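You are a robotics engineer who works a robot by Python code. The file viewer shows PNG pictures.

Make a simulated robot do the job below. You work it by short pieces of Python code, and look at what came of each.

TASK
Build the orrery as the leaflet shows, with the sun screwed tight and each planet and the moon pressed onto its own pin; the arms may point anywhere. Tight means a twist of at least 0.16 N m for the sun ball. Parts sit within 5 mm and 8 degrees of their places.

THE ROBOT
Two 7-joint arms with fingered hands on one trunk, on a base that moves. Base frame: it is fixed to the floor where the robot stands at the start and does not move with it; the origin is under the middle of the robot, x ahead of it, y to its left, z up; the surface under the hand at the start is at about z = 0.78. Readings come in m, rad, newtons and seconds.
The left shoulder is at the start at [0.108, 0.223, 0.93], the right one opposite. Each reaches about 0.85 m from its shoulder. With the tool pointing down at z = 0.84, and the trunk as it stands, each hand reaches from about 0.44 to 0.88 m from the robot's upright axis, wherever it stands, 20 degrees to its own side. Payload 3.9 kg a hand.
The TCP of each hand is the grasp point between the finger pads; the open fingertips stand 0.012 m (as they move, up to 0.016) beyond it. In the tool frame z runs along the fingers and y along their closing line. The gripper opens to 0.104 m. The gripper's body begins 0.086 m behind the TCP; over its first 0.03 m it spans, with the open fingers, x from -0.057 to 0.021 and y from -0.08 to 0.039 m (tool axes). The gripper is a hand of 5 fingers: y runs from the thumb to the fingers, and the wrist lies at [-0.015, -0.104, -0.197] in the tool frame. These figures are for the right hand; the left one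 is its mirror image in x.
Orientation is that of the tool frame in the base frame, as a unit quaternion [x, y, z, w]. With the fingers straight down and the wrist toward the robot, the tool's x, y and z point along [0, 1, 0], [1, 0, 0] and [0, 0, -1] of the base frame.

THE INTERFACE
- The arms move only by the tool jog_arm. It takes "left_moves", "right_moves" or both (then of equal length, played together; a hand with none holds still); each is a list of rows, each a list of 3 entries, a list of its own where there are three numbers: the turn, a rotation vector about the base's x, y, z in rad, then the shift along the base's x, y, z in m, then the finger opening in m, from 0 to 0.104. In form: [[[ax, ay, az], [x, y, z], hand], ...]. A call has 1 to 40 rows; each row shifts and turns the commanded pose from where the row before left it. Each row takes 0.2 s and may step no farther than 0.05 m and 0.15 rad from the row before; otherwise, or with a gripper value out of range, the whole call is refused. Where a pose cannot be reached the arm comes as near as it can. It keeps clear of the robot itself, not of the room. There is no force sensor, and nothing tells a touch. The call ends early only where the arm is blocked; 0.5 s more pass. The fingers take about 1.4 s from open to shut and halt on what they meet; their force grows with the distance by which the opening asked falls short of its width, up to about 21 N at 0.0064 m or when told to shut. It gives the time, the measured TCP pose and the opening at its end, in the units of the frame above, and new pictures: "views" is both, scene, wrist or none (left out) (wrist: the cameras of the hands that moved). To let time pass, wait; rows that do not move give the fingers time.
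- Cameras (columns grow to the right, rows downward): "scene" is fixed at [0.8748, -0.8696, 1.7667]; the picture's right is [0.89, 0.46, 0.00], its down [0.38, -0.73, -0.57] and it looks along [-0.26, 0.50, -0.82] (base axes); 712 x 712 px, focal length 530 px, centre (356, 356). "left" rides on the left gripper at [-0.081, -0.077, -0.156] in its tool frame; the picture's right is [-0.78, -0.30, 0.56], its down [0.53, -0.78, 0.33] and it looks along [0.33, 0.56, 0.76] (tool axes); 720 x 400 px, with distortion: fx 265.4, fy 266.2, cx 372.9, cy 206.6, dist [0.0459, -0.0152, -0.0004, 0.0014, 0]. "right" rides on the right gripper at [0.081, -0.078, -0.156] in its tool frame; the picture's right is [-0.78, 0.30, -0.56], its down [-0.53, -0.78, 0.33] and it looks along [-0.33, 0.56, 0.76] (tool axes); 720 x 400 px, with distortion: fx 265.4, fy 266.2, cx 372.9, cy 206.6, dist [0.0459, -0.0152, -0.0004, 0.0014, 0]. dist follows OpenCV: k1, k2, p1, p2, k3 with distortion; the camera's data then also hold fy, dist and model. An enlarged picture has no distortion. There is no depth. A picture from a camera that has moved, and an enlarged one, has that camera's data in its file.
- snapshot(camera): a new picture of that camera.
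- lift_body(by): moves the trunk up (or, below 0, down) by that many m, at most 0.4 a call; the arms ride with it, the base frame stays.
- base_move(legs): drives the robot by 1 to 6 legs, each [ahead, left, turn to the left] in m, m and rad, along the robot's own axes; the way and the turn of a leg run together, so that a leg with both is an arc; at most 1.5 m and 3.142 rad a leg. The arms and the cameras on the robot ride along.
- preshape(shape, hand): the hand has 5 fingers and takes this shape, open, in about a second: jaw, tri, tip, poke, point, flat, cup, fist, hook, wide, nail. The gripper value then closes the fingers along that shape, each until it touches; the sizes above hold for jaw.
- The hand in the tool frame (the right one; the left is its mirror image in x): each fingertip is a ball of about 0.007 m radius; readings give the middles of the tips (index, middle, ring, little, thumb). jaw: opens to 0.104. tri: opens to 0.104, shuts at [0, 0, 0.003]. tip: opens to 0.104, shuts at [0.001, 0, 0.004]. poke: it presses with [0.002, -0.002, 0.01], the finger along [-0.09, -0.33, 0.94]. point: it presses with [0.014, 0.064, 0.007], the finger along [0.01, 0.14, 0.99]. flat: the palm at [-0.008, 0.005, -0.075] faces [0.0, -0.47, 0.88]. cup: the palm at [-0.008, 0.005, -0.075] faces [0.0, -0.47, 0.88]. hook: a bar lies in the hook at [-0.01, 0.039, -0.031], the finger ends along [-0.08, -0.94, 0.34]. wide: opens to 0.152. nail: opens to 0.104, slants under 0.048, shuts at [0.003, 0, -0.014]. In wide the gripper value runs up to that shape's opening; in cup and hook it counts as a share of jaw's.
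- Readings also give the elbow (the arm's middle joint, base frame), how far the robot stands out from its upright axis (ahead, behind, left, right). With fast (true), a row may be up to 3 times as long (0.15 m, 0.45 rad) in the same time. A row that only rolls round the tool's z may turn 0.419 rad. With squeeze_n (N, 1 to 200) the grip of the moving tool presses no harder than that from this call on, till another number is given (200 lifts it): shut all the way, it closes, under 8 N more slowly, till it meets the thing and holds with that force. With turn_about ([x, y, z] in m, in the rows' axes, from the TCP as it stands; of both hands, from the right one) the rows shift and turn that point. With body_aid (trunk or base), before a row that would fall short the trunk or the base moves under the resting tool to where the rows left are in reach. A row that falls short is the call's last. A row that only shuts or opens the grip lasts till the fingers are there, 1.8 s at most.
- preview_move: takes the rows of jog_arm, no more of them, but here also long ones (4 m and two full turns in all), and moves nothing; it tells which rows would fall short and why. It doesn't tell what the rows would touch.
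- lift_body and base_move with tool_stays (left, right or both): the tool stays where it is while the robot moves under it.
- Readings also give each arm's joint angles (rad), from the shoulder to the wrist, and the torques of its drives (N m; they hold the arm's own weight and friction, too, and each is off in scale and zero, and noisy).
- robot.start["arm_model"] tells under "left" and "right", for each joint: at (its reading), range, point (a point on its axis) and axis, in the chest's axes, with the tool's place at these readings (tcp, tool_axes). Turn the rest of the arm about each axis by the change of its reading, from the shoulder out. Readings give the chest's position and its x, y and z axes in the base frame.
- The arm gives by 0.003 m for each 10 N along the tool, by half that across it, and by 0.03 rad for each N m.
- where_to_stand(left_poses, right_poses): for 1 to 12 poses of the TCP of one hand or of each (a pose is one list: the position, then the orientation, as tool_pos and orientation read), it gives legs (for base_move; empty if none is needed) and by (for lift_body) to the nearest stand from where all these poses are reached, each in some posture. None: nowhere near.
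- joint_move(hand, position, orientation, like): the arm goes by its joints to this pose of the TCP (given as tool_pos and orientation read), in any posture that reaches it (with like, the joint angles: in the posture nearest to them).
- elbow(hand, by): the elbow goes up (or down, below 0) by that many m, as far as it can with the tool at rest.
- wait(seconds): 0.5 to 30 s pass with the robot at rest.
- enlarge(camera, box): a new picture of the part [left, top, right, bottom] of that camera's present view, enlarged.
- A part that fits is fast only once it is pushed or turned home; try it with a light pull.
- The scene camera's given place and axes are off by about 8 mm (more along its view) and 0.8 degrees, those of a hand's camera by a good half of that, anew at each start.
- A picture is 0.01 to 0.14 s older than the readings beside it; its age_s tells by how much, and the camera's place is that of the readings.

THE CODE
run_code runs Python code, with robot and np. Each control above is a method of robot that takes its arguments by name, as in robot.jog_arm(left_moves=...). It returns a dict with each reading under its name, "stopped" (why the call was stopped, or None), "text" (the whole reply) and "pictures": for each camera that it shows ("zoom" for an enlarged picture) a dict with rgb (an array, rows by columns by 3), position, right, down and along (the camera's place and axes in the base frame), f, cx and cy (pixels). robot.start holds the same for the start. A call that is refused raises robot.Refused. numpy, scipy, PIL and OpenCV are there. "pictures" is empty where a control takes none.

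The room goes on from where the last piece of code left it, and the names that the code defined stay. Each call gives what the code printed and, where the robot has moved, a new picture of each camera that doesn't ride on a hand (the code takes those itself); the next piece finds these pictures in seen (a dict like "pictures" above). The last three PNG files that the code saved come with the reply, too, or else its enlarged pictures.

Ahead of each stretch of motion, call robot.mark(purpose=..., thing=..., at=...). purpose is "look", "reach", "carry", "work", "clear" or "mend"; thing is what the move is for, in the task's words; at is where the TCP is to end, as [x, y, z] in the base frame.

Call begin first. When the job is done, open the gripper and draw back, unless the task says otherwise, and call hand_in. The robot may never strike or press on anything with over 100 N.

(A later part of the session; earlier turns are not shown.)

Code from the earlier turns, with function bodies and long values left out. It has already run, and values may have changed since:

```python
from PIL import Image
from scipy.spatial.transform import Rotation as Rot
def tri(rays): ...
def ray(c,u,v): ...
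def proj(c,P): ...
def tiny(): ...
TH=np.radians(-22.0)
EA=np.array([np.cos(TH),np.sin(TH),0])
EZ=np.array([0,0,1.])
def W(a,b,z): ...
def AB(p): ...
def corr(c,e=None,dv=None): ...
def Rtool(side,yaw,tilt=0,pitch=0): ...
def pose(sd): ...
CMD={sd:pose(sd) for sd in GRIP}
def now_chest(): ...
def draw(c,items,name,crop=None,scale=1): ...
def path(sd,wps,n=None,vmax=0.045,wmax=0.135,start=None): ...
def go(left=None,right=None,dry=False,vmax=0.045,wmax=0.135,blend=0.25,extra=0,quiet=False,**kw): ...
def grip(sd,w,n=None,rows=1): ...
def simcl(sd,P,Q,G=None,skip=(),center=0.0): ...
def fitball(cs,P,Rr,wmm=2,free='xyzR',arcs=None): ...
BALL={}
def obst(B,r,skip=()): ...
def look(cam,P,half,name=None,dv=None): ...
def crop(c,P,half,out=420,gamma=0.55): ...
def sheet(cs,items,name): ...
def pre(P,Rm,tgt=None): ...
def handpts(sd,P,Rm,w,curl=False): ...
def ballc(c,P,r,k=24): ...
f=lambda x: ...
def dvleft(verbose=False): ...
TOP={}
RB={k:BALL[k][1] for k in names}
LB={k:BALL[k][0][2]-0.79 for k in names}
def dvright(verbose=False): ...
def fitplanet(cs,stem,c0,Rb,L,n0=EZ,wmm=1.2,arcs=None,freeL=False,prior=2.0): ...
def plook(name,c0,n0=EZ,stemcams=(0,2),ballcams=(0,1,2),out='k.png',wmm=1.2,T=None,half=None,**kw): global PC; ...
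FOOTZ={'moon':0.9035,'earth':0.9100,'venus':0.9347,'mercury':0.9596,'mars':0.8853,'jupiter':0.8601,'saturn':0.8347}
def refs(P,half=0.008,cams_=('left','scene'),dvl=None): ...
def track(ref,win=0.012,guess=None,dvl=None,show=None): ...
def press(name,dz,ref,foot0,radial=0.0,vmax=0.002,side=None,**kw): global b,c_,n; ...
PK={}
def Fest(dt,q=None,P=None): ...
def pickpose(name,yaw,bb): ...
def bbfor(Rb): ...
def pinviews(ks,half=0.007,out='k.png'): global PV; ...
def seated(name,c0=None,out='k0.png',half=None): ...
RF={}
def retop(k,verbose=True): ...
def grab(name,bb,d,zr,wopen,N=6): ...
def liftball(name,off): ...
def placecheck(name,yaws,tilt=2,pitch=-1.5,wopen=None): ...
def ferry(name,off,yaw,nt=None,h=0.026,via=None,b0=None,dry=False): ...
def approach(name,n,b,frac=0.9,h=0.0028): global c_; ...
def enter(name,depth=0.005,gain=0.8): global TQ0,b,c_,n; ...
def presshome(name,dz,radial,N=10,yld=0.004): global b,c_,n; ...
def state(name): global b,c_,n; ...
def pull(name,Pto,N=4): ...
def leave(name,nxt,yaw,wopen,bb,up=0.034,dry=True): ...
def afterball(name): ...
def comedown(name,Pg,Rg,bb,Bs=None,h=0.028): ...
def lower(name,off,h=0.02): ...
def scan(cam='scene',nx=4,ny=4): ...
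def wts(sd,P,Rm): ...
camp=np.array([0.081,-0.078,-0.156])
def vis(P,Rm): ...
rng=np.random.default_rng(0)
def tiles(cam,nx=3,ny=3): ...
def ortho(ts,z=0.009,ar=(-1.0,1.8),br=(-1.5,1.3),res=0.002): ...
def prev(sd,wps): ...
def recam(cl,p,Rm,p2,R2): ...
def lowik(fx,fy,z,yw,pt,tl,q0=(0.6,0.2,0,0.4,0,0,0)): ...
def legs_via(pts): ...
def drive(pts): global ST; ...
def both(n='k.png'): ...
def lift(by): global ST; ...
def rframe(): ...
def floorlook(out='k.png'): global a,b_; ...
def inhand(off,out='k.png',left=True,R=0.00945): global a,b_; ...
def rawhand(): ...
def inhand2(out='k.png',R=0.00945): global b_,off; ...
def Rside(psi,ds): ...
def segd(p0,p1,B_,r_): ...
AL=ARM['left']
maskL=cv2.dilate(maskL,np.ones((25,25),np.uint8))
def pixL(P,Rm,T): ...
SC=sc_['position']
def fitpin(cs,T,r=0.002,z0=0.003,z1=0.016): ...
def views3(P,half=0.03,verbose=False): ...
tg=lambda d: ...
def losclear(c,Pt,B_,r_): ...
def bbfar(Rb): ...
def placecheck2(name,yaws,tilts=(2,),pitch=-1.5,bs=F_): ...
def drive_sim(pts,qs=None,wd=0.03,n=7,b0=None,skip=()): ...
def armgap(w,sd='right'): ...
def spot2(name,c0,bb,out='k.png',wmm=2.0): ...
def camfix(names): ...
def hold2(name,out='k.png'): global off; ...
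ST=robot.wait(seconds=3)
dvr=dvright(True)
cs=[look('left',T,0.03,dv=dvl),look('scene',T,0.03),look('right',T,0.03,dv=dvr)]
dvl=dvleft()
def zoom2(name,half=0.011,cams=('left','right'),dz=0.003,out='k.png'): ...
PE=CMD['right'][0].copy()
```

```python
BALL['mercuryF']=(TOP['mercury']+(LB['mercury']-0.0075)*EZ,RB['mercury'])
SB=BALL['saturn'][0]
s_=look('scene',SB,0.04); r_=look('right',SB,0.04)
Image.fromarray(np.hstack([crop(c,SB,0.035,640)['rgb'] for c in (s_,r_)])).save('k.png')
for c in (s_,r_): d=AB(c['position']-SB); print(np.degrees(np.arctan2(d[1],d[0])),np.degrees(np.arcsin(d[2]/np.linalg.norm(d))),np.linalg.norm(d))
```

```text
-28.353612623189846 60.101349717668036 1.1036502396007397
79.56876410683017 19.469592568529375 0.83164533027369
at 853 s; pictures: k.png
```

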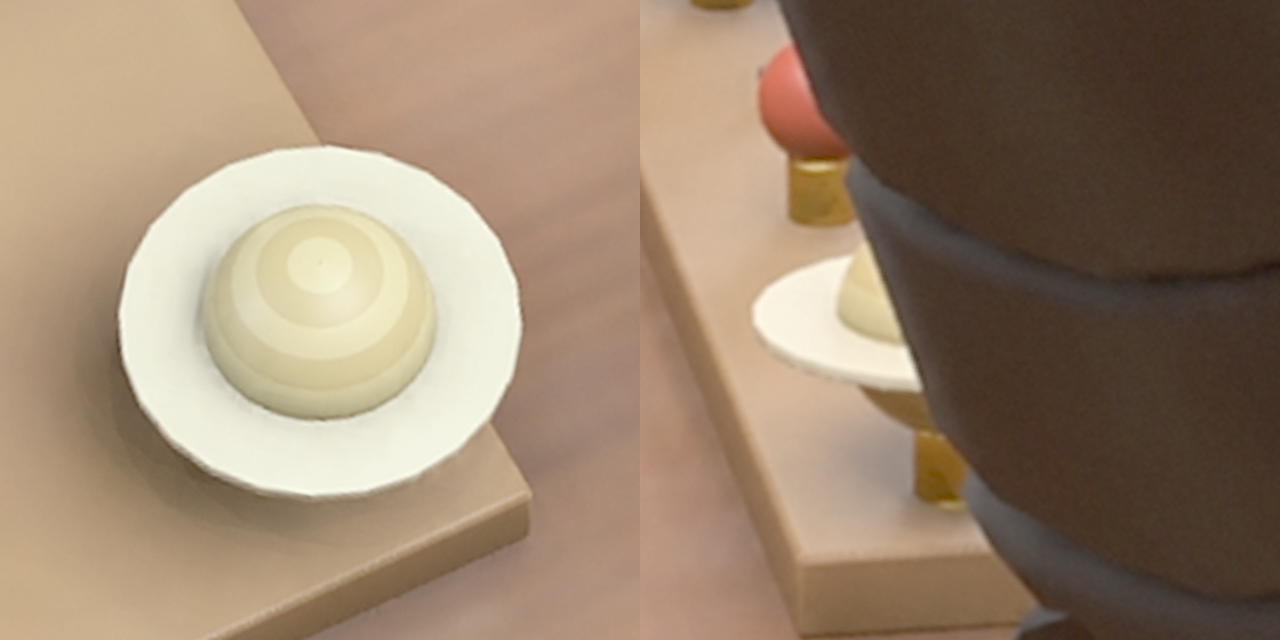

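```python
camL_R=np.linalg.solve(np.eye(3),rframe()[1].T@(look('left',TOP['mars'],0.03)['position']-rframe()[0])); tcpL_R=rframe()[1].T@(CMD['left'][0]-rframe()[0]); print(camL_R,tcpL_R)
def at_stand(bs,v): return W(bs[0],bs[1],0)+Rot.from_rotvec(EZ*(TH+np.radians(bs[2]))).as_matrix()@v
def azel(d): d=AB(d); return round(float(np.degrees(np.arctan2(d[1],d[0])))),round(float(np.degrees(np.arcsin(d[2]/np.linalg.norm(d)))))
for bs in [(1.24,0.42,-175),(1.20,0.42,-175),(1.22,0.5,-160)]:
    CL=at_stand(bs,camL_R); print(bs,'left tcp',AB(at_stand(bs,tcpL_R)).round(2),'cam az/el',azel(CL-TOP['jupiter']))
    placecheck2('jupiter',[-240,-220,-120,-100,-85,-70],(-20,),bs=bs)
for y in (-240,-220,-120,-100,-85,-70): print(y,azel(Rtool('right',y,-20,-1.5)@camp))
tiny()
```

```text
[0.2677 0.1265 1.0165] [0.4691 0.1514 1.0309]
(1.24, 0.42, -175) left tcp [0.79 0.23 1.03] cam az/el (-33, 4)
jupiter -240 -20 closed 0.043 BearthF open 0.040 BearthF los L 15.4 S -1.2 None
jupiter -220 -20 closed 0.049 BearthF open 0.044 BvenusF los L 13.2 S 2.4 ('sw -87..53', array([ 1.4,  0. , -1.4,  0.7,  0.6, -1.7,  1.3]))
jupiter -120 -20 closed 0.039 BearthF open 0.035 BearthF los L 19.9 S 7.1 ('sw -114..43', array([ 1.3,  0.6, -1.3,  1.4,  1.2, -0.9, -0.3]))
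jupiter -100 -20 closed 0.043 BearthF open 0.038 BearthF los L 17.0 S 1.0 ('sw -123..39', array([ 1.3,  0.6, -1.4,  1.2,  1.6, -0.9, -0.9]))
jupiter -85 -20 closed 0.044 BvenusF open 0.040 BearthF los L 14.6 S -1.7 ('sw -134..31', array([ 1.4,  0.6, -1.4,  1.1,  1.9, -1. , -1.4]))
jupiter -70 -20 closed 0.043 BvenusF open 0.040 BvenusF los L 12.7 S 0.7 ('sw -157..23', array([ 1.4,  0.5, -1.3,  0.8,  2. , -1.2, -1.8]))
(1.2, 0.42, -175) left tcp [0.75 0.23 1.03] cam az/el (-36, 4)
jupiter -240 -20 closed 0.043 BearthF open 0.040 BearthF los L 14.9 S -1.2 ('sw 6..51', array([ 1.5, -0. , -1.7,  0.6,  1. , -1.9,  1.6]))
jupiter -220 -20 closed 0.049 BearthF open 0.044 BvenusF los L 13.0 S 2.4 ('sw -86..54', array([ 1.4,  0.1, -1.4,  1. ,  0.7, -1.9,  1.4]))
jupiter -120 -20 closed 0.039 BearthF open 0.035 BearthF los L 19.5 S 7.1 ('sw -111..41', array([ 1.3,  0.7, -1.3,  1.6,  1.1, -0.9, -0.1]))
jupiter -100 -20 closed 0.043 BearthF open 0.038 BearthF los L 16.5 S 1.0 ('sw -118..40', array([ 1.3,  0.7, -1.4,  1.5,  1.5, -0.8, -0.8]))
jupiter -85 -20 closed 0.044 BvenusF open 0.040 BearthF los L 14.1 S -1.7 ('sw -111..32', array([ 1.3,  0.7, -1.3,  1.3,  1.8, -1. , -1.2]))
jupiter -70 -20 closed 0.043 BvenusF open 0.040 BvenusF los L 12.3 S 0.7 ('sw -92..28', array([ 1.3,  0.6, -1.4,  1.1,  2. , -1.1, -1.6]))
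(1.22, 0.5, -160) left tcp [0.83 0.2  1.03] cam az/el (-29, 4)
jupiter -240 -20 closed 0.043 BearthF open 0.040 BearthF los L 16.0 S -1.2 ('sw 18..50', array([ 1.5,  0.1, -1.9,  0.6,  1.3, -1.9,  1.8]))
jupiter -220 -20 closed 0.049 BearthF open 0.044 BvenusF los L 13.6 S 2.4 ('sw -100..51', array([ 1.5,  0.3, -1.7,  1. ,  1. , -1.9,  1.6]))
jupiter -120 -20 closed 0.039 BearthF open 0.035 BearthF los L 20.4 S 7.1 ('sw -115..36', array([ 1.2,  0.9, -1.3,  1.7,  0.9, -1. ,  0.1]))
jupiter -100 -20 closed 0.043 BearthF open 0.038 BearthF los L 17.7 S 1.0 ('sw -124..35', array([ 1.2,  0.9, -1.3,  1.6,  1.3, -0.8, -0.5]))
jupiter -85 -20 closed 0.044 BvenusF open 0.040 BearthF los L 15.2 S -1.7 ('sw -116..36', array([ 1.2,  0.9, -1.3,  1.5,  1.7, -0.9, -1. ]))
jupiter -70 -20 closed 0.043 BvenusF open 0.040 BvenusF los L 13.1 S 0.7 ('sw -96..30', array([ 1.3,  0.8, -1.3,  1.3,  1.9, -1. , -1.4]))
-240 (-118, 37)
-220 (-98, 37)
-120 (2, 37)
-100 (22, 37)
-85 (37, 37)
-70 (52, 37)
at 853 s; pictures: t.png
```

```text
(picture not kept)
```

```python
J_=(1.24,0.47,-163); KJ=(1.22,-0.40,-163)
P,Rm=CMD['right']; robot.mark(purpose='clear',thing='Mercury',at=(P+0.05*EZ).tolist())
go(right=[(P-0.0008*EZ,Rm,0.019)],blend=0,extra=2); print(ST['right_fingertips'])
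bbJ=np.array([-0.0003,0.0005,0.0022]); Rg=Rtool('right',-85,-20,-1.5); Pg=BALL['jupiter'][0]-Rg@bbJ
Pup=Pg.copy(); Pup[2]=1.085; Pp,Rp=pre(Pup,Rg,KJ); P=CMD['right'][0]; print(AB(Pp))
w=[(P+0.02*EZ,Rm,0.02),(P+0.05*EZ+0.006*EA,Rm,0.024),(Pp,Rp,0.042)]
P_,Q_=path('right',w,vmax=0.03)[1:]; s=simcl('right',P_,Q_,[0.02]*len(P_),('pmercury','mercuryF')); print(s); t=prev('right',w).split('\n')[0]; print(t,armgap(w))
if ST['right_width']>0.015 and t.startswith('every') and float(s.split()[5])>0.008:
    go(right=w,vmax=0.03,blend=0)
    c_,n,b=plook('mercury',BALL['mercuryF'][0],EZ,wmm=1.5,stemcams=(0,1),ballcams=(0,1)); F,sc,e=track(RF['mercury']); print('foot',AB(F-RF['mercury'][0])*1000,sc)
    drive_sim([KJ],wd=0.042)
```

```text
t 854.3
 right [0.7198 0.401  0.9964] w 0.0177 err mm [0.4 0.2 1.4] deg [-0.2  0.2  0. ] el [0.96 0.72 1.18] cl 0.262 q [ 1.31  0.49 -1.36  1.1   2.1  -1.1  -1.79]
[[0.0088, 0.0176, 0.0035], [-0.0093, 0.0175, 0.0038], [-0.025, -0.0073, -0.056], [-0.0357, -0.0074, -0.0611], [0.0008, -0.0177, 0.0031]]
[0.7366 0.4961 1.085 ]
ok True armcl 0.275 hand 0.008 BsunF@0 margin 0.75 end q [ 1.6   0.84 -1.57  1.62  1.75 -0.86 -0.76] sw 0
every row is in reach 0.18005106762925607
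at 854 s; pictures: scene
```

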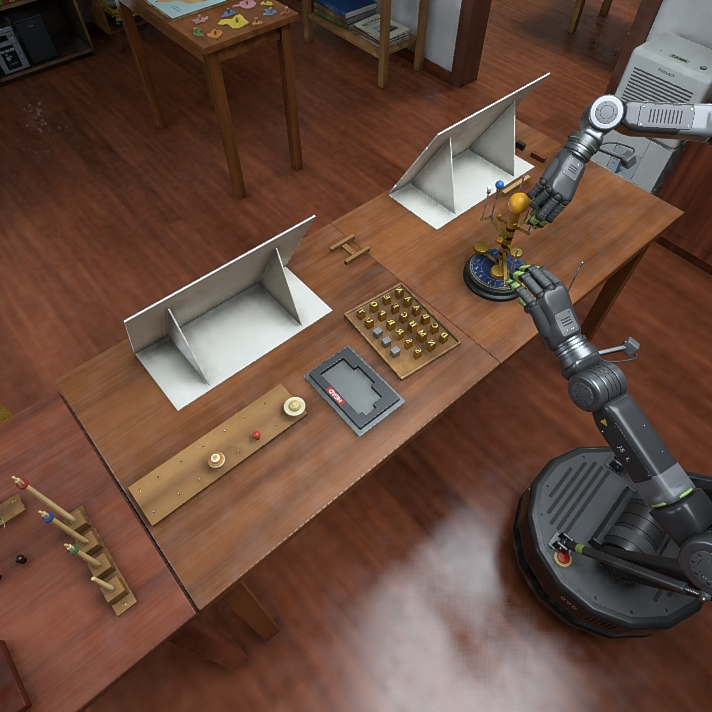

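```python
w=[(P+0.018*EZ+0.001*EA,Rm,0.02),(P+0.05*EZ+0.009*EA,Rm,0.024),(Pp,Rp,0.042)]
go(right=w,vmax=0.03,blend=0)
c_,n,b=plook('mercury',BALL['mercuryF'][0],EZ,wmm=1.5,stemcams=(0,1),ballcams=(0,1)); F,sc,e=track(RF['mercury']); print('foot',AB(F-RF['mercury'][0])*1000,sc)
drive_sim([KJ],wd=0.042)
```

```text
t 856.5
 right [0.7383 0.4975 1.0852] w 0.0406 err mm [1.7 1.4 0.2] deg [-0.  -0.1  0.1] el [1.01 0.82 1.26] cl 0.316 q [ 1.57  0.85 -1.54  1.63  1.73 -0.87 -0.75]
mercury [0.7186 0.4006 0.9926] axis [-0.009  0.011  1.   ] mouth-pin mm [ 0.56 -2.01 -7.43] L 0.0137 r 0.0044 res 0.09 [84, 90, 9, 12, 37, 40]
foot [ 0.433  -1.2769  0.0837] [0.97, 0.94]
   ('left', 'hand') (0.14, 'dgreen82', [0.82, -0.68, 1.03])
   ('left', 'arm') (0.197, 'dgreen82', [0.82, -0.64, 1.03])
   ('left', 'maxa') (1.411,)
   ('right', 'hand') (0.053, 'BsunF', [0.73, 0.36, 1.08])
   ('right', 'arm') (0.108, 'BsunF', [0.73, 0.36, 1.08])
   ('right', 'maxa') (1.327,)
at 857 s; pictures: scene, k.png
```

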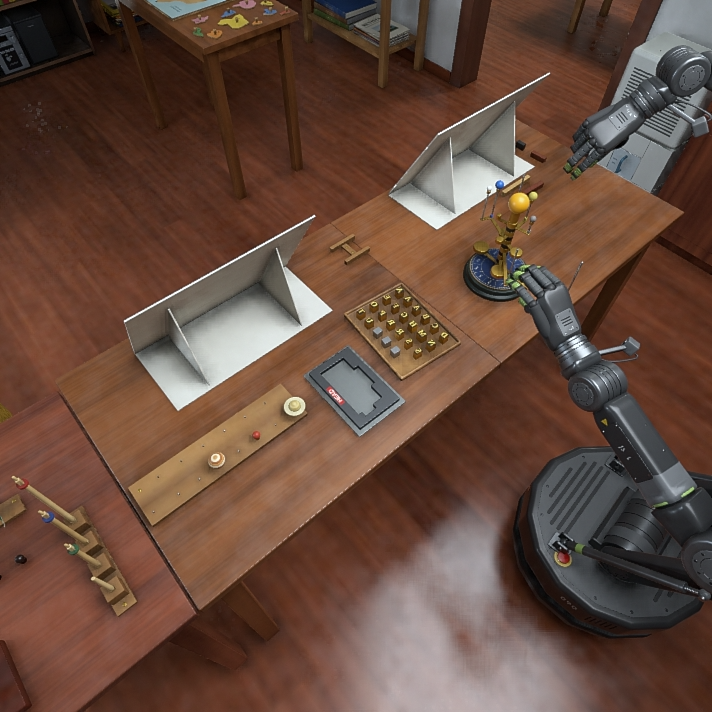

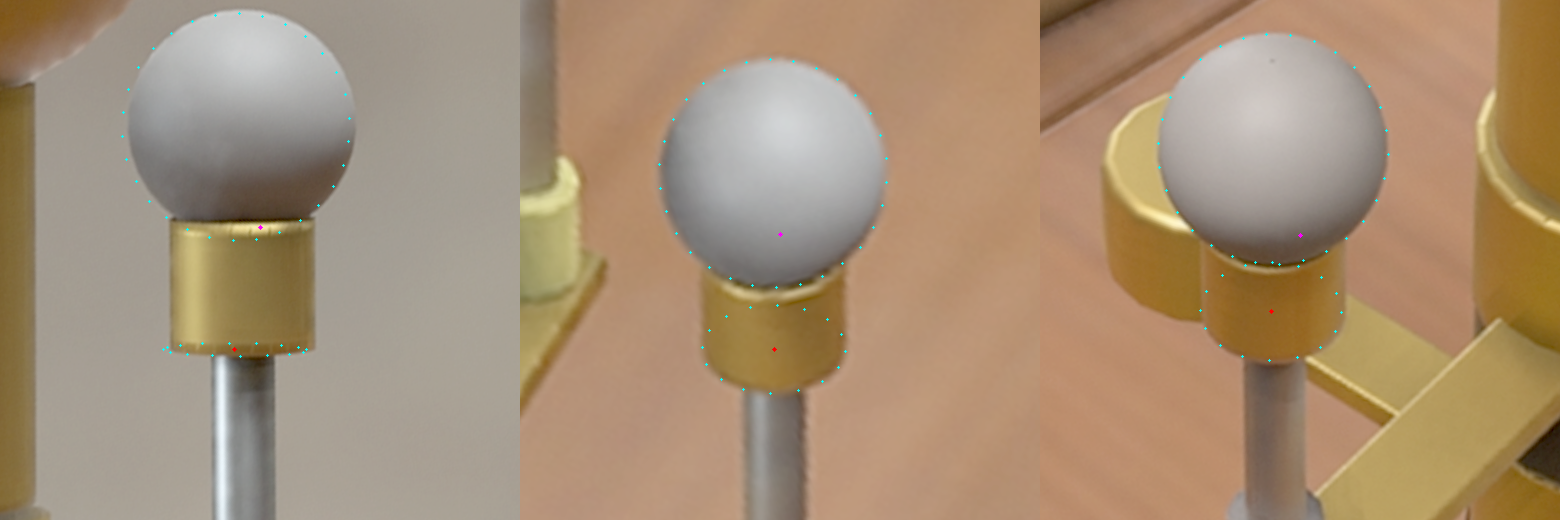

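```python
BALL['mercuryF']=(c_.copy(),RB['mercury'])
robot.mark(purpose='reach',thing='Jupiter',at=Pg.tolist())
drive([KJ]); print([(sd,AB(CMD[sd][0]).round(3)) for sd in CMD])
def down_to(name,Pg,Rg,bb,wo,h=0.035):
    Pa=Pg+h*EZ; w=[(Pa+0.06*EZ,Rg,wo),(Pa,Rg,wo)]
    P_,Q_=path('right',w)[1:]; s=simcl('right',P_,Q_,[wo]*len(P_),(name,)); print(s); t=prev('right',w+[(Pg,Rg,wo)]).split('\n')[0]; g=armgap(w+[(Pg,Rg,wo)]); print(t,'gap to left arm %.3f'%g,'at the ball %.3f %s'%obst(*handpts('right',Pg,Rg,wo,True),(name,)))
    if t.startswith('every') and float(s.split()[5])>0.015 and g>0.03:
        go(right=w,blend=0); return spot2(name,BALL[name][0],bb,wmm=3.5)
pr,p3,zr=down_to('jupiter',Pg,Rg,bbJ,0.042)
```

```text
[[0.229, 0.757, 0.202]] t 861.1 None base [ 1.2173 -0.4163] h 196.4
[('left', array([ 0.812, -0.695,  1.031])), ('right', array([ 0.648, -0.416,  1.085]))]
ok True armcl 0.192 hand 0.058 Bmars@5 margin 0.89 end q [ 1.14  0.74 -1.61  1.37  1.72 -0.49 -1.1 ] sw 2
every row is in reach gap to left arm 0.257 at the ball 0.043 Bmars
t 862.7
 right [ 0.6492 -0.4038  0.8506] w 0.0407 err mm [0.9 0.8 0.6] deg [ 0.2 -0.  -0.4] el [ 0.86 -0.07  1.16] cl 0.186 q [ 1.14  0.75 -1.62  1.38  1.69 -0.49 -1.06]
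jupiter [ 0.6492 -0.406   0.812 ] res 0.13 off tool mm [13.9 -0.4 31.8] tips-centre [41.  47.3 45.5] tips dz [30.6 36.6 33.5]
   prior in tool [13.6  0.1 34. ] beyond the tips 30.9
   size in tool [16.  -2.6 26.1] beyond the tips 23.1
   tips [[9.0, 27.4, 3.7], [-9.1, 28.9, 4.0], [-0.2, -29.9, 2.7]] w 0.0407 cmd-picture pose mm [0.4 0.5 1.4]
at 863 s; pictures: scene, k.png
```

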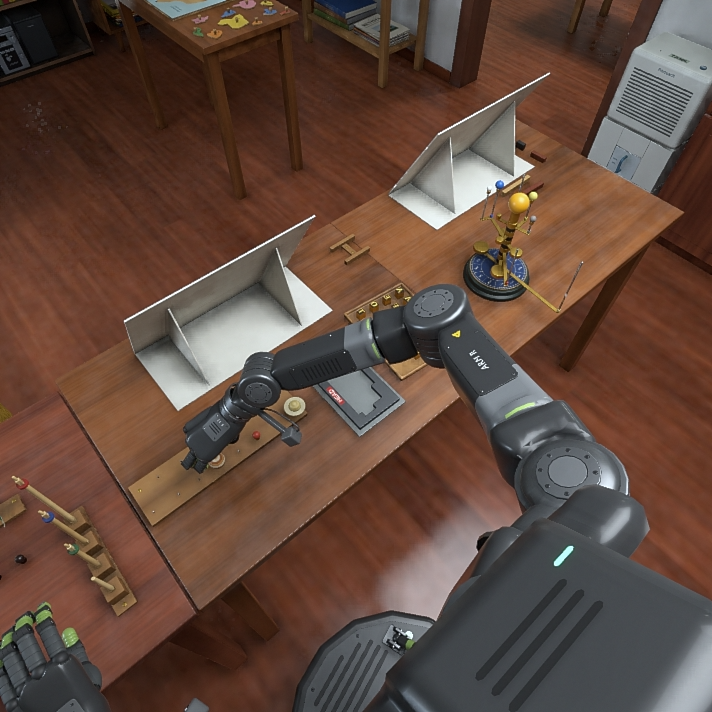

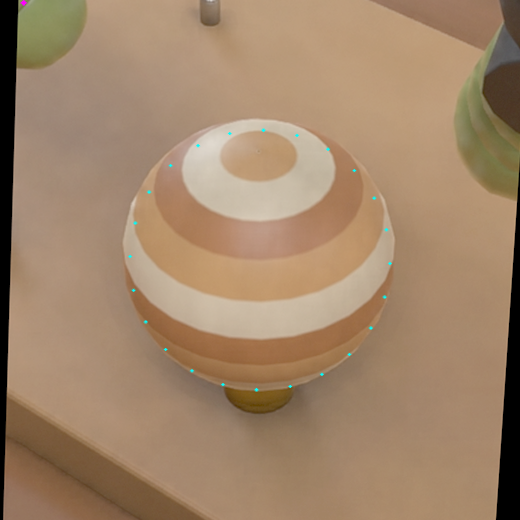

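```python
RB['jupiter']=0.016; cb=crop(zr,pr,max(0.028,2*0.015264),520); o_,v=ray(cb,259,255); c0=o_+v*((BALL['jupiter'][0]-o_)@v)
pj,Rj,e=fitball([zr],c0,0.016,wmm=0.8,free='xyR',arcs=[(0,360)]); print(AB(pj),Rj,e)
s_=look('scene',pj,0.04); ps,Rs_,e=fitball([s_],pj,0.016,wmm=1.5,free='xy',arcs=[(0,360)]); print('scene',AB(ps),e)
Q,e=tri([(zr['position'],(pj-zr['position'])/np.linalg.norm(pj-zr['position'])),(s_['position'],(ps-s_['position'])/np.linalg.norm(ps-s_['position']))]); print('tri',AB(Q),e,'old',AB(BALL['jupiter'][0]))
sheet([crop(zr,pj,0.028,520),crop(s_,pj,0.028,520)],[ballc(zr,pj,0.016,24),ballc(s_,ps,0.016,24)],'k0.png')
```

```text
[ 0.6489 -0.4064  0.8124] 0.015937179507474385 0.05368695273893012
scene [ 0.6478 -0.4058  0.8124] 0.05441244541683557
tri [ 0.6486 -0.4061  0.8128] [np.float64(0.0005559033158559322), np.float64(0.0005559033158560178)] old [ 0.6474 -0.4053  0.8131]
at 863 s; pictures: k0.png
```

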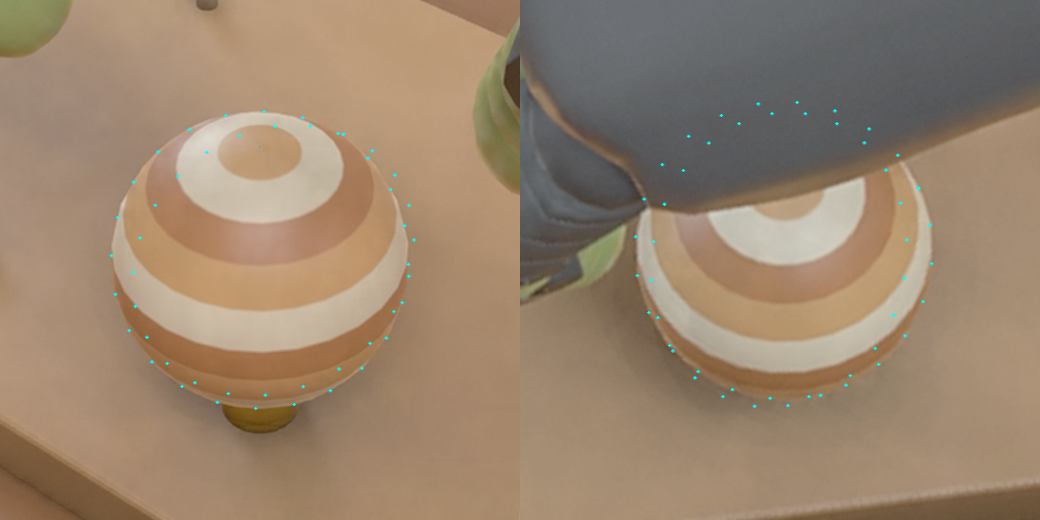

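```python
BALL['jupiter']=(W(0.6483,-0.4058,0.8129),0.016); RB['jupiter']=0.01597; bbJ=np.array([-0.0003,0.0,0.0016])
d=pj+0.0003*EZ-(zr['tool'][0]+zr['tool'][1]@bbJ); Pn=CMD['right'][0]+d*[0.9,0.9,1]+0.3*(zr['tool'][0][2]-CMD['right'][0][2])*EZ; print(AB(d))
go(right=[(Pn+0.012*EZ,Rg,0.042),(Pn,Rg,0.039)],vmax=0.013,blend=0)
pr,p3,zr=spot2('jupiter',BALL['jupiter'][0],bbJ,wmm=2.0)
```

```text
[ 0.0017 -0.0011 -0.0345]
t 863.8
 right [ 0.6514 -0.4089  0.8161] w 0.0391 err mm [ 1.5 -3.2  1. ] deg [ 0.1 -0.  -0.3] el [ 0.87 -0.08  1.14] cl 0.199 q [ 1.07  0.7  -1.59  1.3   1.71 -0.46 -1.14]
jupiter [ 0.6491 -0.4053  0.8116] res 0.19 off tool mm [-0.5 -1.   0.8] tips-centre [30.  28.8 26.6] tips dz [-4.4  1.8 -1.6]
   prior in tool [-0.8 -1.   2.4] beyond the tips -1.1
   size in tool [-0.9 -1.1  2.9] beyond the tips -0.6
   tips [[8.9, 27.3, 4.3], [-8.9, 26.6, 4.1], [0.4, -27.6, 3.0]] w 0.0391 cmd-picture pose mm [-0.9  0.4  1.5]
at 864 s; pictures: scene, k.png
```

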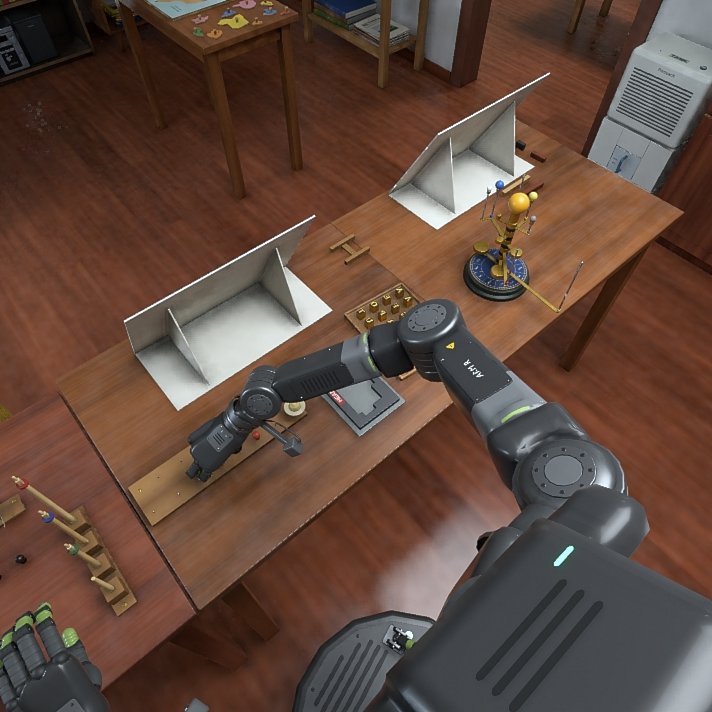

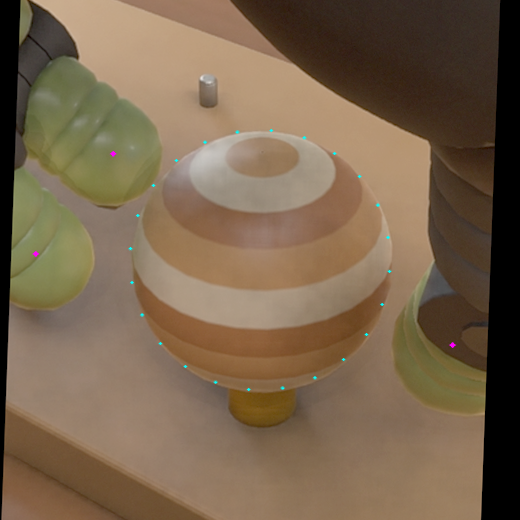

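```python
go(right=[(CMD['right'][0]+Rg@[-0.0005,-0.0011,0.0010],Rg,0.034)],blend=0)
grip('right',0.0,4)
off=np.array([-0.0004,-0.0001,0.0015]); p,z=hold2('jupiter')
```

```text
t 864.5
 right [ 0.6505 -0.406   0.8144] w 0.0340 err mm [ 1.5 -1.3  0.1] deg [ 0.2 -0.  -0.4] el [ 0.87 -0.09  1.14] cl 0.199 q [ 1.06  0.7  -1.59  1.3   1.72 -0.46 -1.15]
t 865.4
 right [ 0.6499 -0.4067  0.8153] w 0.0239 err mm [ 0.8 -2.   1. ] deg [ 0.2 -0.  -0.4] el [ 0.87 -0.09  1.14] cl 0.198 q [ 1.06  0.7  -1.58  1.3   1.72 -0.46 -1.15]
t 865.4 jupiter in tool mm [-0.3 -0.7  1.5] moved [ 0.1 -0.6  0. ] res 0.05 dist [21.4 21.8 21.4] w 0.0239 [[9.2, 18.4, 3.9], [-9.2, 19.0, 4.9], [0.4, -22.0, 3.1]]
at 865 s; pictures: scene, k.png
```

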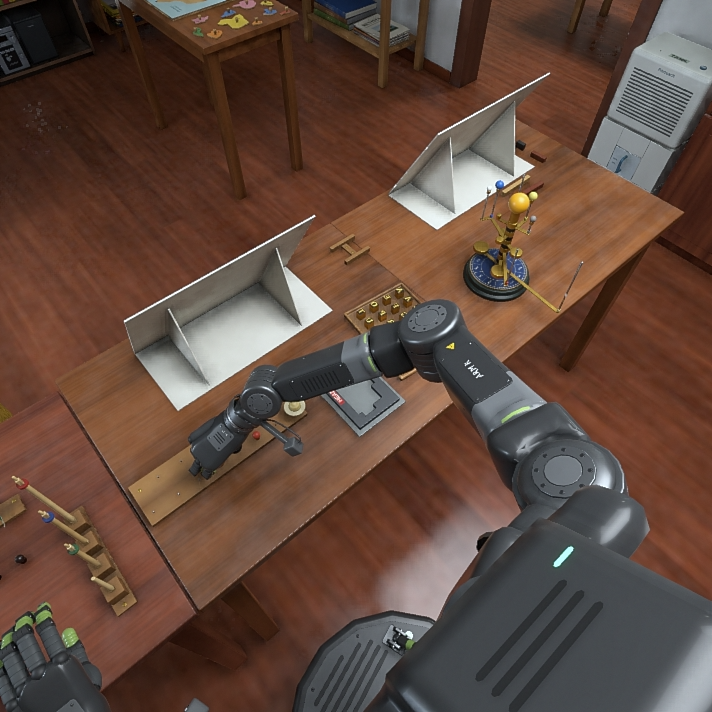

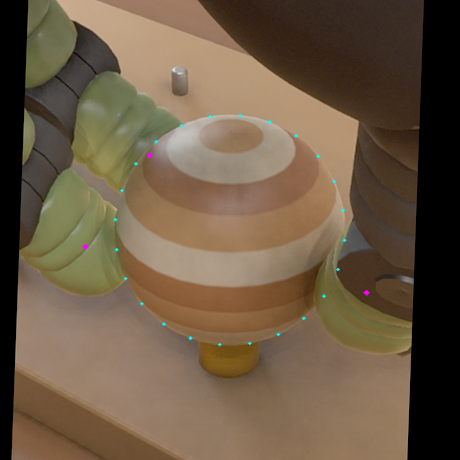

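```python
robot.mark(purpose='carry',thing='Jupiter',at=(TOP['jupiter']+0.02*EZ).tolist())
P,Rg=CMD['right']; JB=BALL.pop('jupiter'); off0=off.copy()
go(right=[(P+0.007*EZ,Rg,0.0),(P+0.022*EZ,Rg,0.0)],vmax=0.008,blend=0)
p,z=hold2('jupiter','k0.png')
if np.linalg.norm(off-off0)<0.002 and ST['right_width']>0.019:
    Rn=Rg; Pt=TOP['jupiter']+0.09*EZ-Rn@off; Pp,Rp=pre(Pt,Rn,J_); old=CMD['right']
    w=[(old[0]+0.1*EZ+0.25*(Pp-old[0])*[1,1,0],Rp,0.0),(Pp,Rp,0.0)]
    P_,Q_=path('right',w,vmax=0.035)[1:]; s=simcl('right',P_,Q_,[0.025]*len(P_)); print(s); t=prev('right',w).split('\n')[0]; print(t,AB(Pp))
    if t.startswith('every') and float(s.split()[5])>0.02:
        go(right=w,vmax=0.035,blend=0); p,z=hold2('jupiter'); drive_sim([J_],wd=0.025)
```

```text
t 866.7
 right [ 0.6494 -0.4052  0.8352] w 0.0252 err mm [ 0.4 -0.6 -1.1] deg [ 0.2 -0.  -0.4] el [ 0.87 -0.08  1.15] cl 0.192 q [ 1.11  0.73 -1.61  1.34  1.7  -0.47 -1.1 ]
t 866.7 jupiter in tool mm [-0.8  0.6  1.5] moved [-0.5  1.3  0. ] res 0.10 dist [20.6 20.7 21.3] w 0.0252 [[9.2, 18.4, 3.9], [-8.5, 19.6, 4.5], [0.5, -20.6, 2.9]]
ok True armcl 0.189 hand 0.069 Bmars@0 margin 0.97 end q [ 1.51  0.85 -1.47  1.34  1.89 -0.96 -1.09] sw -4
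every row is in reach [ 0.5853 -0.3618  1.0779]
t 869.3
 right [ 0.5854 -0.3638  1.0773] w 0.0249 err mm [ 0.1 -2.  -0.6] deg [ 0.2  0.1 -0.1] el [ 0.86 -0.05  1.25] cl 0.155 q [ 1.49  0.84 -1.44  1.36  1.86 -0.96 -1.07]
t 869.3 jupiter in tool mm [-0.8  0.6  1.5] moved [ 0.1 -0.   0. ] res 0.06 dist [20.5 20.7 21.3] w 0.0249 [[9.2, 18.4, 3.9], [-8.5, 19.6, 4.5], [0.5, -20.6, 2.9]]
   ('left', 'hand') (0.134, 'dgreen82', [0.81, -0.65, 1.03])
   ('left', 'arm') (0.169, 'psaturn', [0.84, 0.19, 1.03])
   ('left', 'maxa') (1.418,)
   ('right', 'hand') (0.058, 'BsunF', [0.61, 0.43, 1.07])
   ('right', 'arm') (0.097, 'BsunF', [0.6, 0.38, 1.07])
   ('right', 'maxa') (1.226,)
at 869 s; pictures: scene, k0.png, k.png
```

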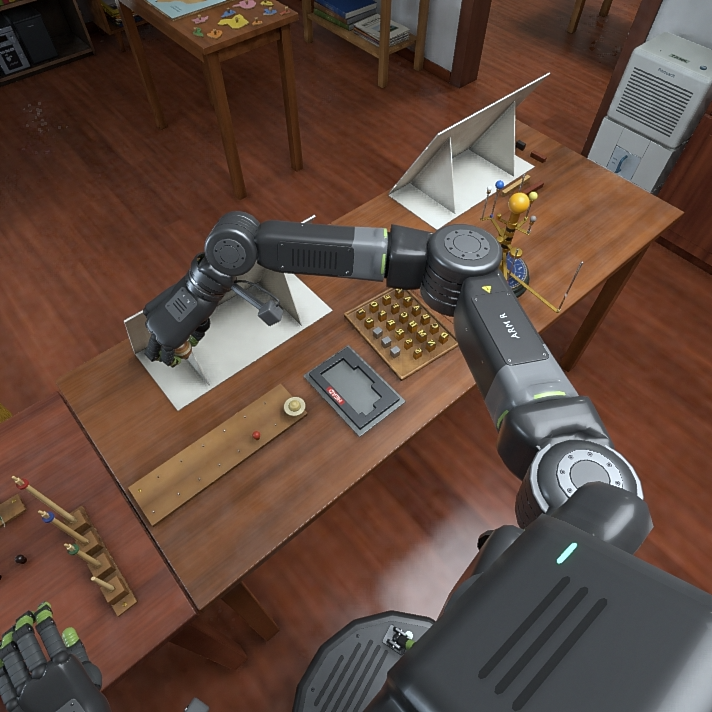

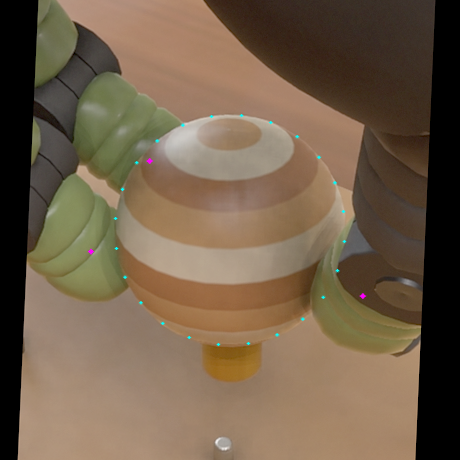

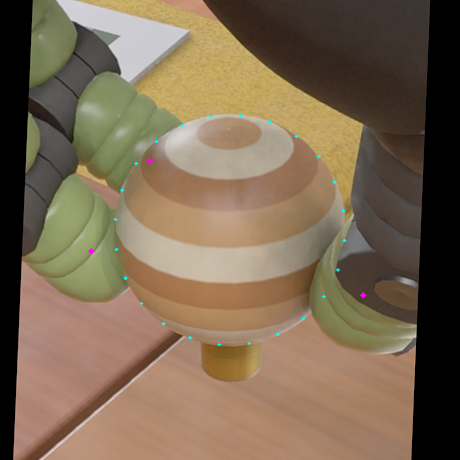

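```python
drive([J_]); print([(sd,AB(CMD[sd][0]).round(3)) for sd in CMD]); p,z=hold2('jupiter','k0.png')
def pinlook(name):
    global dvl,dvr,cs
    dvl=dvleft(True); dvr=dvright(True); T=TOP[name]; Ft=np.array([*T[:2],FOOTZ[name]-0.003])
    cs=[look('left',T,0.03,dv=dvl),look('scene',T,0.03),look('right',T,0.03,dv=dvr)]; cf=[look('left',Ft,0.03,dv=dvl),look('scene',Ft,0.03),look('right',Ft,0.03,dv=dvr)]
    Image.fromarray(np.vstack([np.hstack([draw(crop(c,T-0.004*EZ,0.022,440),[T,T-0.02*EZ],None) for c in cs]),np.hstack([draw(crop(c,Ft,0.022,440),[Ft],None) for c in cf])])).save('k.png')
    print([azel(c['position']-T) for c in cs])
pinlook('jupiter')
```

```text
[[-0.276, -0.843, 0.011]] t 874.8 None base [1.2201 0.4835] h 197.6
[('left', array([0.825, 0.2  , 1.031])), ('right', array([0.589, 0.527, 1.077]))]
t 874.8 jupiter in tool mm [-0.8  0.3  1.5] moved [-0.  -0.4  0. ] res 0.08 dist [20.8 20.5 20.9] w 0.0246 [[9.2, 18.4, 3.9], [-8.4, 19.2, 2.7], [0.5, -20.6, 2.9]]
  left: 2 marks res 0.03 mm dv [ 0.1  0.2 -0.5  0.5 -0.8  0.2]
  right: 5 marks res 0.03 mm dv [-0.4 -0.2  0.2 -0.6  0.4  0.7]
[(-30, 4), (-62, 35), (44, 54)]
at 875 s; pictures: scene, k0.png, k.png
```

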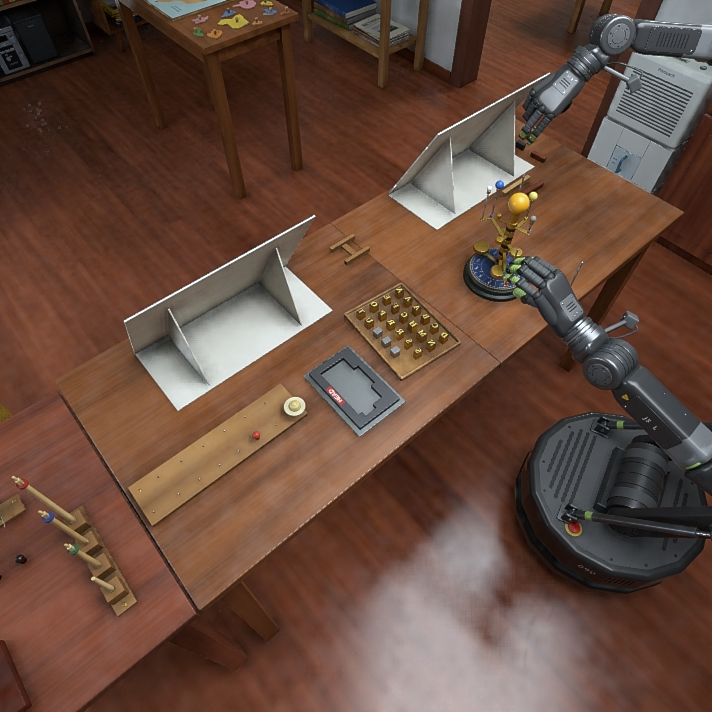

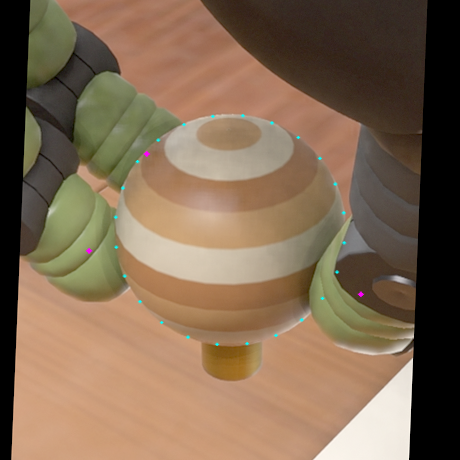

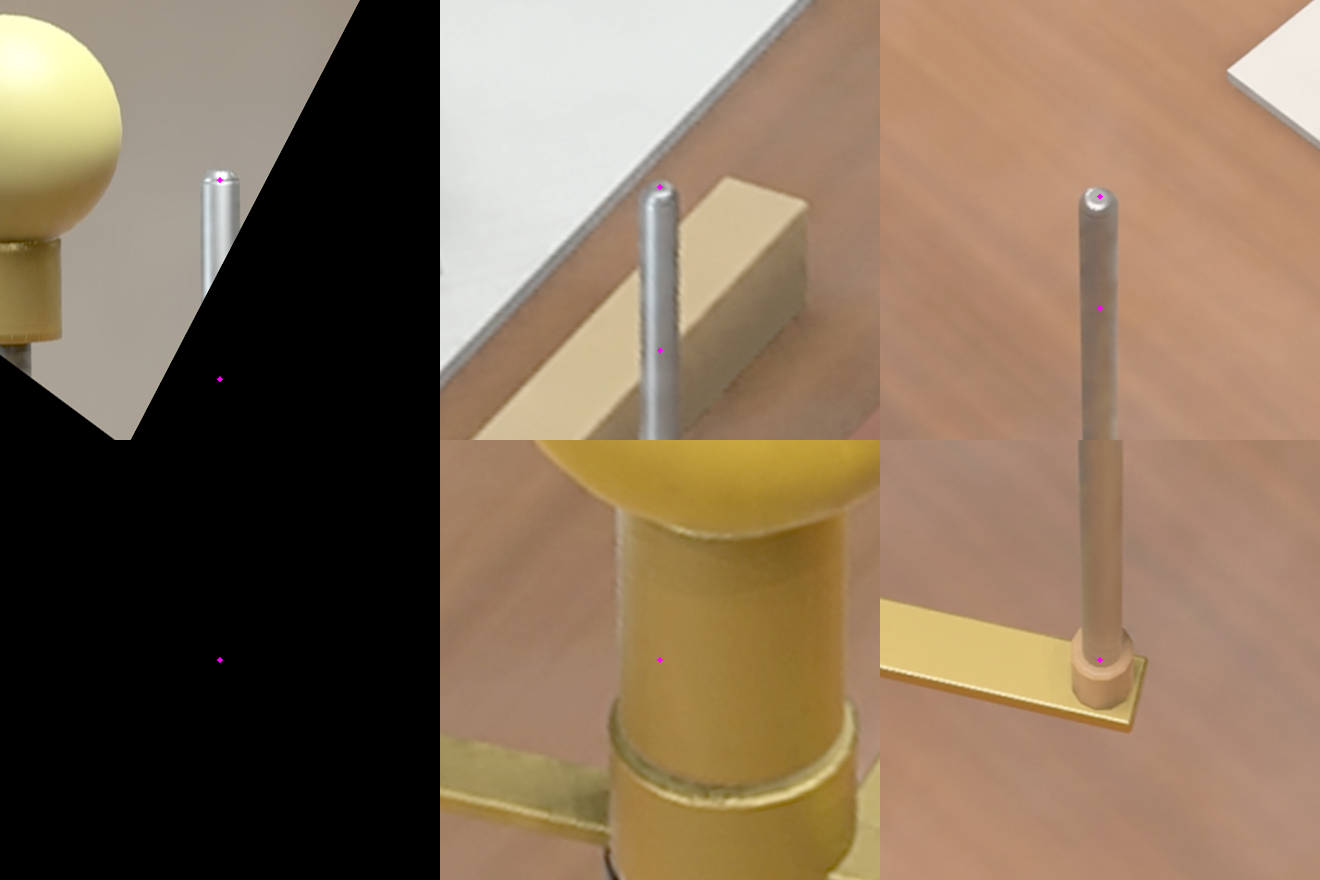

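```python
zl=corr(dict(robot.snapshot(camera='left')['pictures']['left'],cam='left')); PL0,RL0=pose('left'); cp,C=now_chest(); qL=np.array(ST['left_joint angles']); res=[]
tg_=[TOP['jupiter']+0.03*EZ,np.array([*TOP['jupiter'][:2],0.845]),W(0.678,0.395,0.81),W(0.70,0.45,0.81),W(0.70,0.34,0.81)]
for i in range(6000):
    rv=rng.normal(size=3)*0.25; D=Rot.from_rotvec(rv).as_matrix(); dc=W(rng.uniform(-0.01,0.07),rng.uniform(-0.01,0.05),rng.uniform(-0.03,0.01))
    Pn=zl['position']+dc+D@(PL0-zl['position']); Rn=D@RL0; cc=recam(zl,PL0,RL0,Pn,Rn); px=np.array([proj(cc,T) for T in tg_])
    if not((px[:,0]<675).all() and (px[:,1]<370).all() and (px[:,1]>30).all()) or maskL[px[:,1].astype(int),px[:,0].astype(int)].any(): continue
    H_,h_=handpts('left',Pn,Rn,0.045); d,k=obst(H_,h_); los=segd(SC,TOP['jupiter'],H_,h_)
    if d>0.075: res.append((np.linalg.norm(rv)+3*np.linalg.norm(Pn-PL0),Pn,Rn,d,k,px,cc))
res.sort(key=lambda x:x[0]); print(len(res))
for r in res[:4]: print('%.2f'%r[0],AB(r[1]).round(3),'%.3f %s'%(r[3],r[4]),r[5].round().tolist(),AB(r[6]['position']).round(3),azel(r[6]['position']-TOP['jupiter']),AL.ik(C.T@(r[1]-cp),C.T@r[2],qL)[0].round(2))
tiny()
```

```text
498
0.35 [0.88  0.251 0.995] 0.117 psaturn [[580.0, 131.0], [656.0, 240.0], [598.0, 318.0], [666.0, 307.0], [555.0, 342.0]] [1.069 0.322 0.991] (-23, 0) [-0.37  0.33 -0.24  2.12  0.16  0.1   0.12]
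0.35 [0.836 0.24  1.   ] 0.091 pmars [[578.0, 125.0], [650.0, 238.0], [600.0, 323.0], [672.0, 311.0], [559.0, 350.0]] [1.03  0.296 1.008] (-28, 3) [-0.17  0.44 -0.3   2.05  0.25 -0.02  0.21]
0.35 [0.863 0.245 1.007] 0.111 pmars [[593.0, 130.0], [660.0, 246.0], [599.0, 326.0], [670.0, 320.0], [556.0, 349.0]] [1.052 0.316 1.019] (-24, 4) [-0.3   0.32 -0.23  2.16  0.2  -0.06  0.16]
0.36 [0.884 0.221 0.998] 0.137 pmars [[584.0, 118.0], [655.0, 221.0], [606.0, 297.0], [671.0, 284.0], [568.0, 321.0]] [1.075 0.285 1.003] (-26, 2) [-0.35  0.47 -0.2   2.15  0.23  0.05  0.2 ]
at 875 s; pictures: t.png
```

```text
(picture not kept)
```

```python
Pn,Rn_=res[0][1],res[0][2]
P,Rm=CMD['right']; Pt=TOP['jupiter']+(LB['jupiter']+0.010)*EZ-Rm@off
w=[(np.array([*Pt[:2],Pt[2]+0.02]),Rm,0.0),(Pt,Rm,0.0)]
P_,Q_=path('right',w,vmax=0.018)[1:]; s=simcl('right',P_,Q_,[0.025]*len(P_),('pjupiter',)); print(s)
t=prev('left',[(Pn,Rn_,0.045)]).split('\n')[0]; print(t)
if t.startswith('every') and float(s.split()[5])>0.02:
    go(left=[(Pn,Rn_,0.045)],right=w,vmax=0.018,wmax=0.08,blend=0)
    pinlook('jupiter')
    PK['jupiter']=dict(stemcams=(0,2),ballcams=(0,2),prior=3)
    c_,n,b=plook('jupiter',CMD['right'][0]+Rm@off,EZ,wmm=2.0,out='k0.png',**PK['jupiter'])
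```

```text
ok True armcl 0.232 hand 0.052 BearthF@4 margin 1.01 end q [ 1.4   0.85 -1.48  1.41  1.81 -0.84 -1.05] sw -4
every row is in reach
t 876.5
 left [0.8788 0.2496 0.9951] w 0.0453 err mm [-0.9 -1.   0.4] deg [-0.3 -0.  -0.1] el [1.4  0.2  0.97] cl 0.517 q [-0.37  0.34 -0.24  2.13  0.16  0.1   0.13]
 right [0.6079 0.5169 1.0202] w 0.0246 err mm [ 0.6 -0.2 -0.8] deg [ 0.  0. -0.] el [0.86 0.85 1.23] cl 0.169 q [ 1.39  0.85 -1.46  1.43  1.78 -0.84 -1.03]
  left: 9 marks res 0.02 mm dv [-0.9 -0.2 -0.1  1.5 -0.3  0.6]
  right: 4 marks res 0.02 mm dv [-0.6 -0.2  0.  -0.6  0.5  0.2]
[(-23, 1), (-62, 35), (37, 44)]
jupiter [0.6056 0.5167 1.0202] axis [-0.052 -0.054  0.997] mouth-pin mm [ 0.7   1.24 10.37] L 0.0231 r 0.0044 res 0.12 [59, 65, 12, 10, 40, 40]
at 877 s; pictures: scene, k.png, k0.png
```

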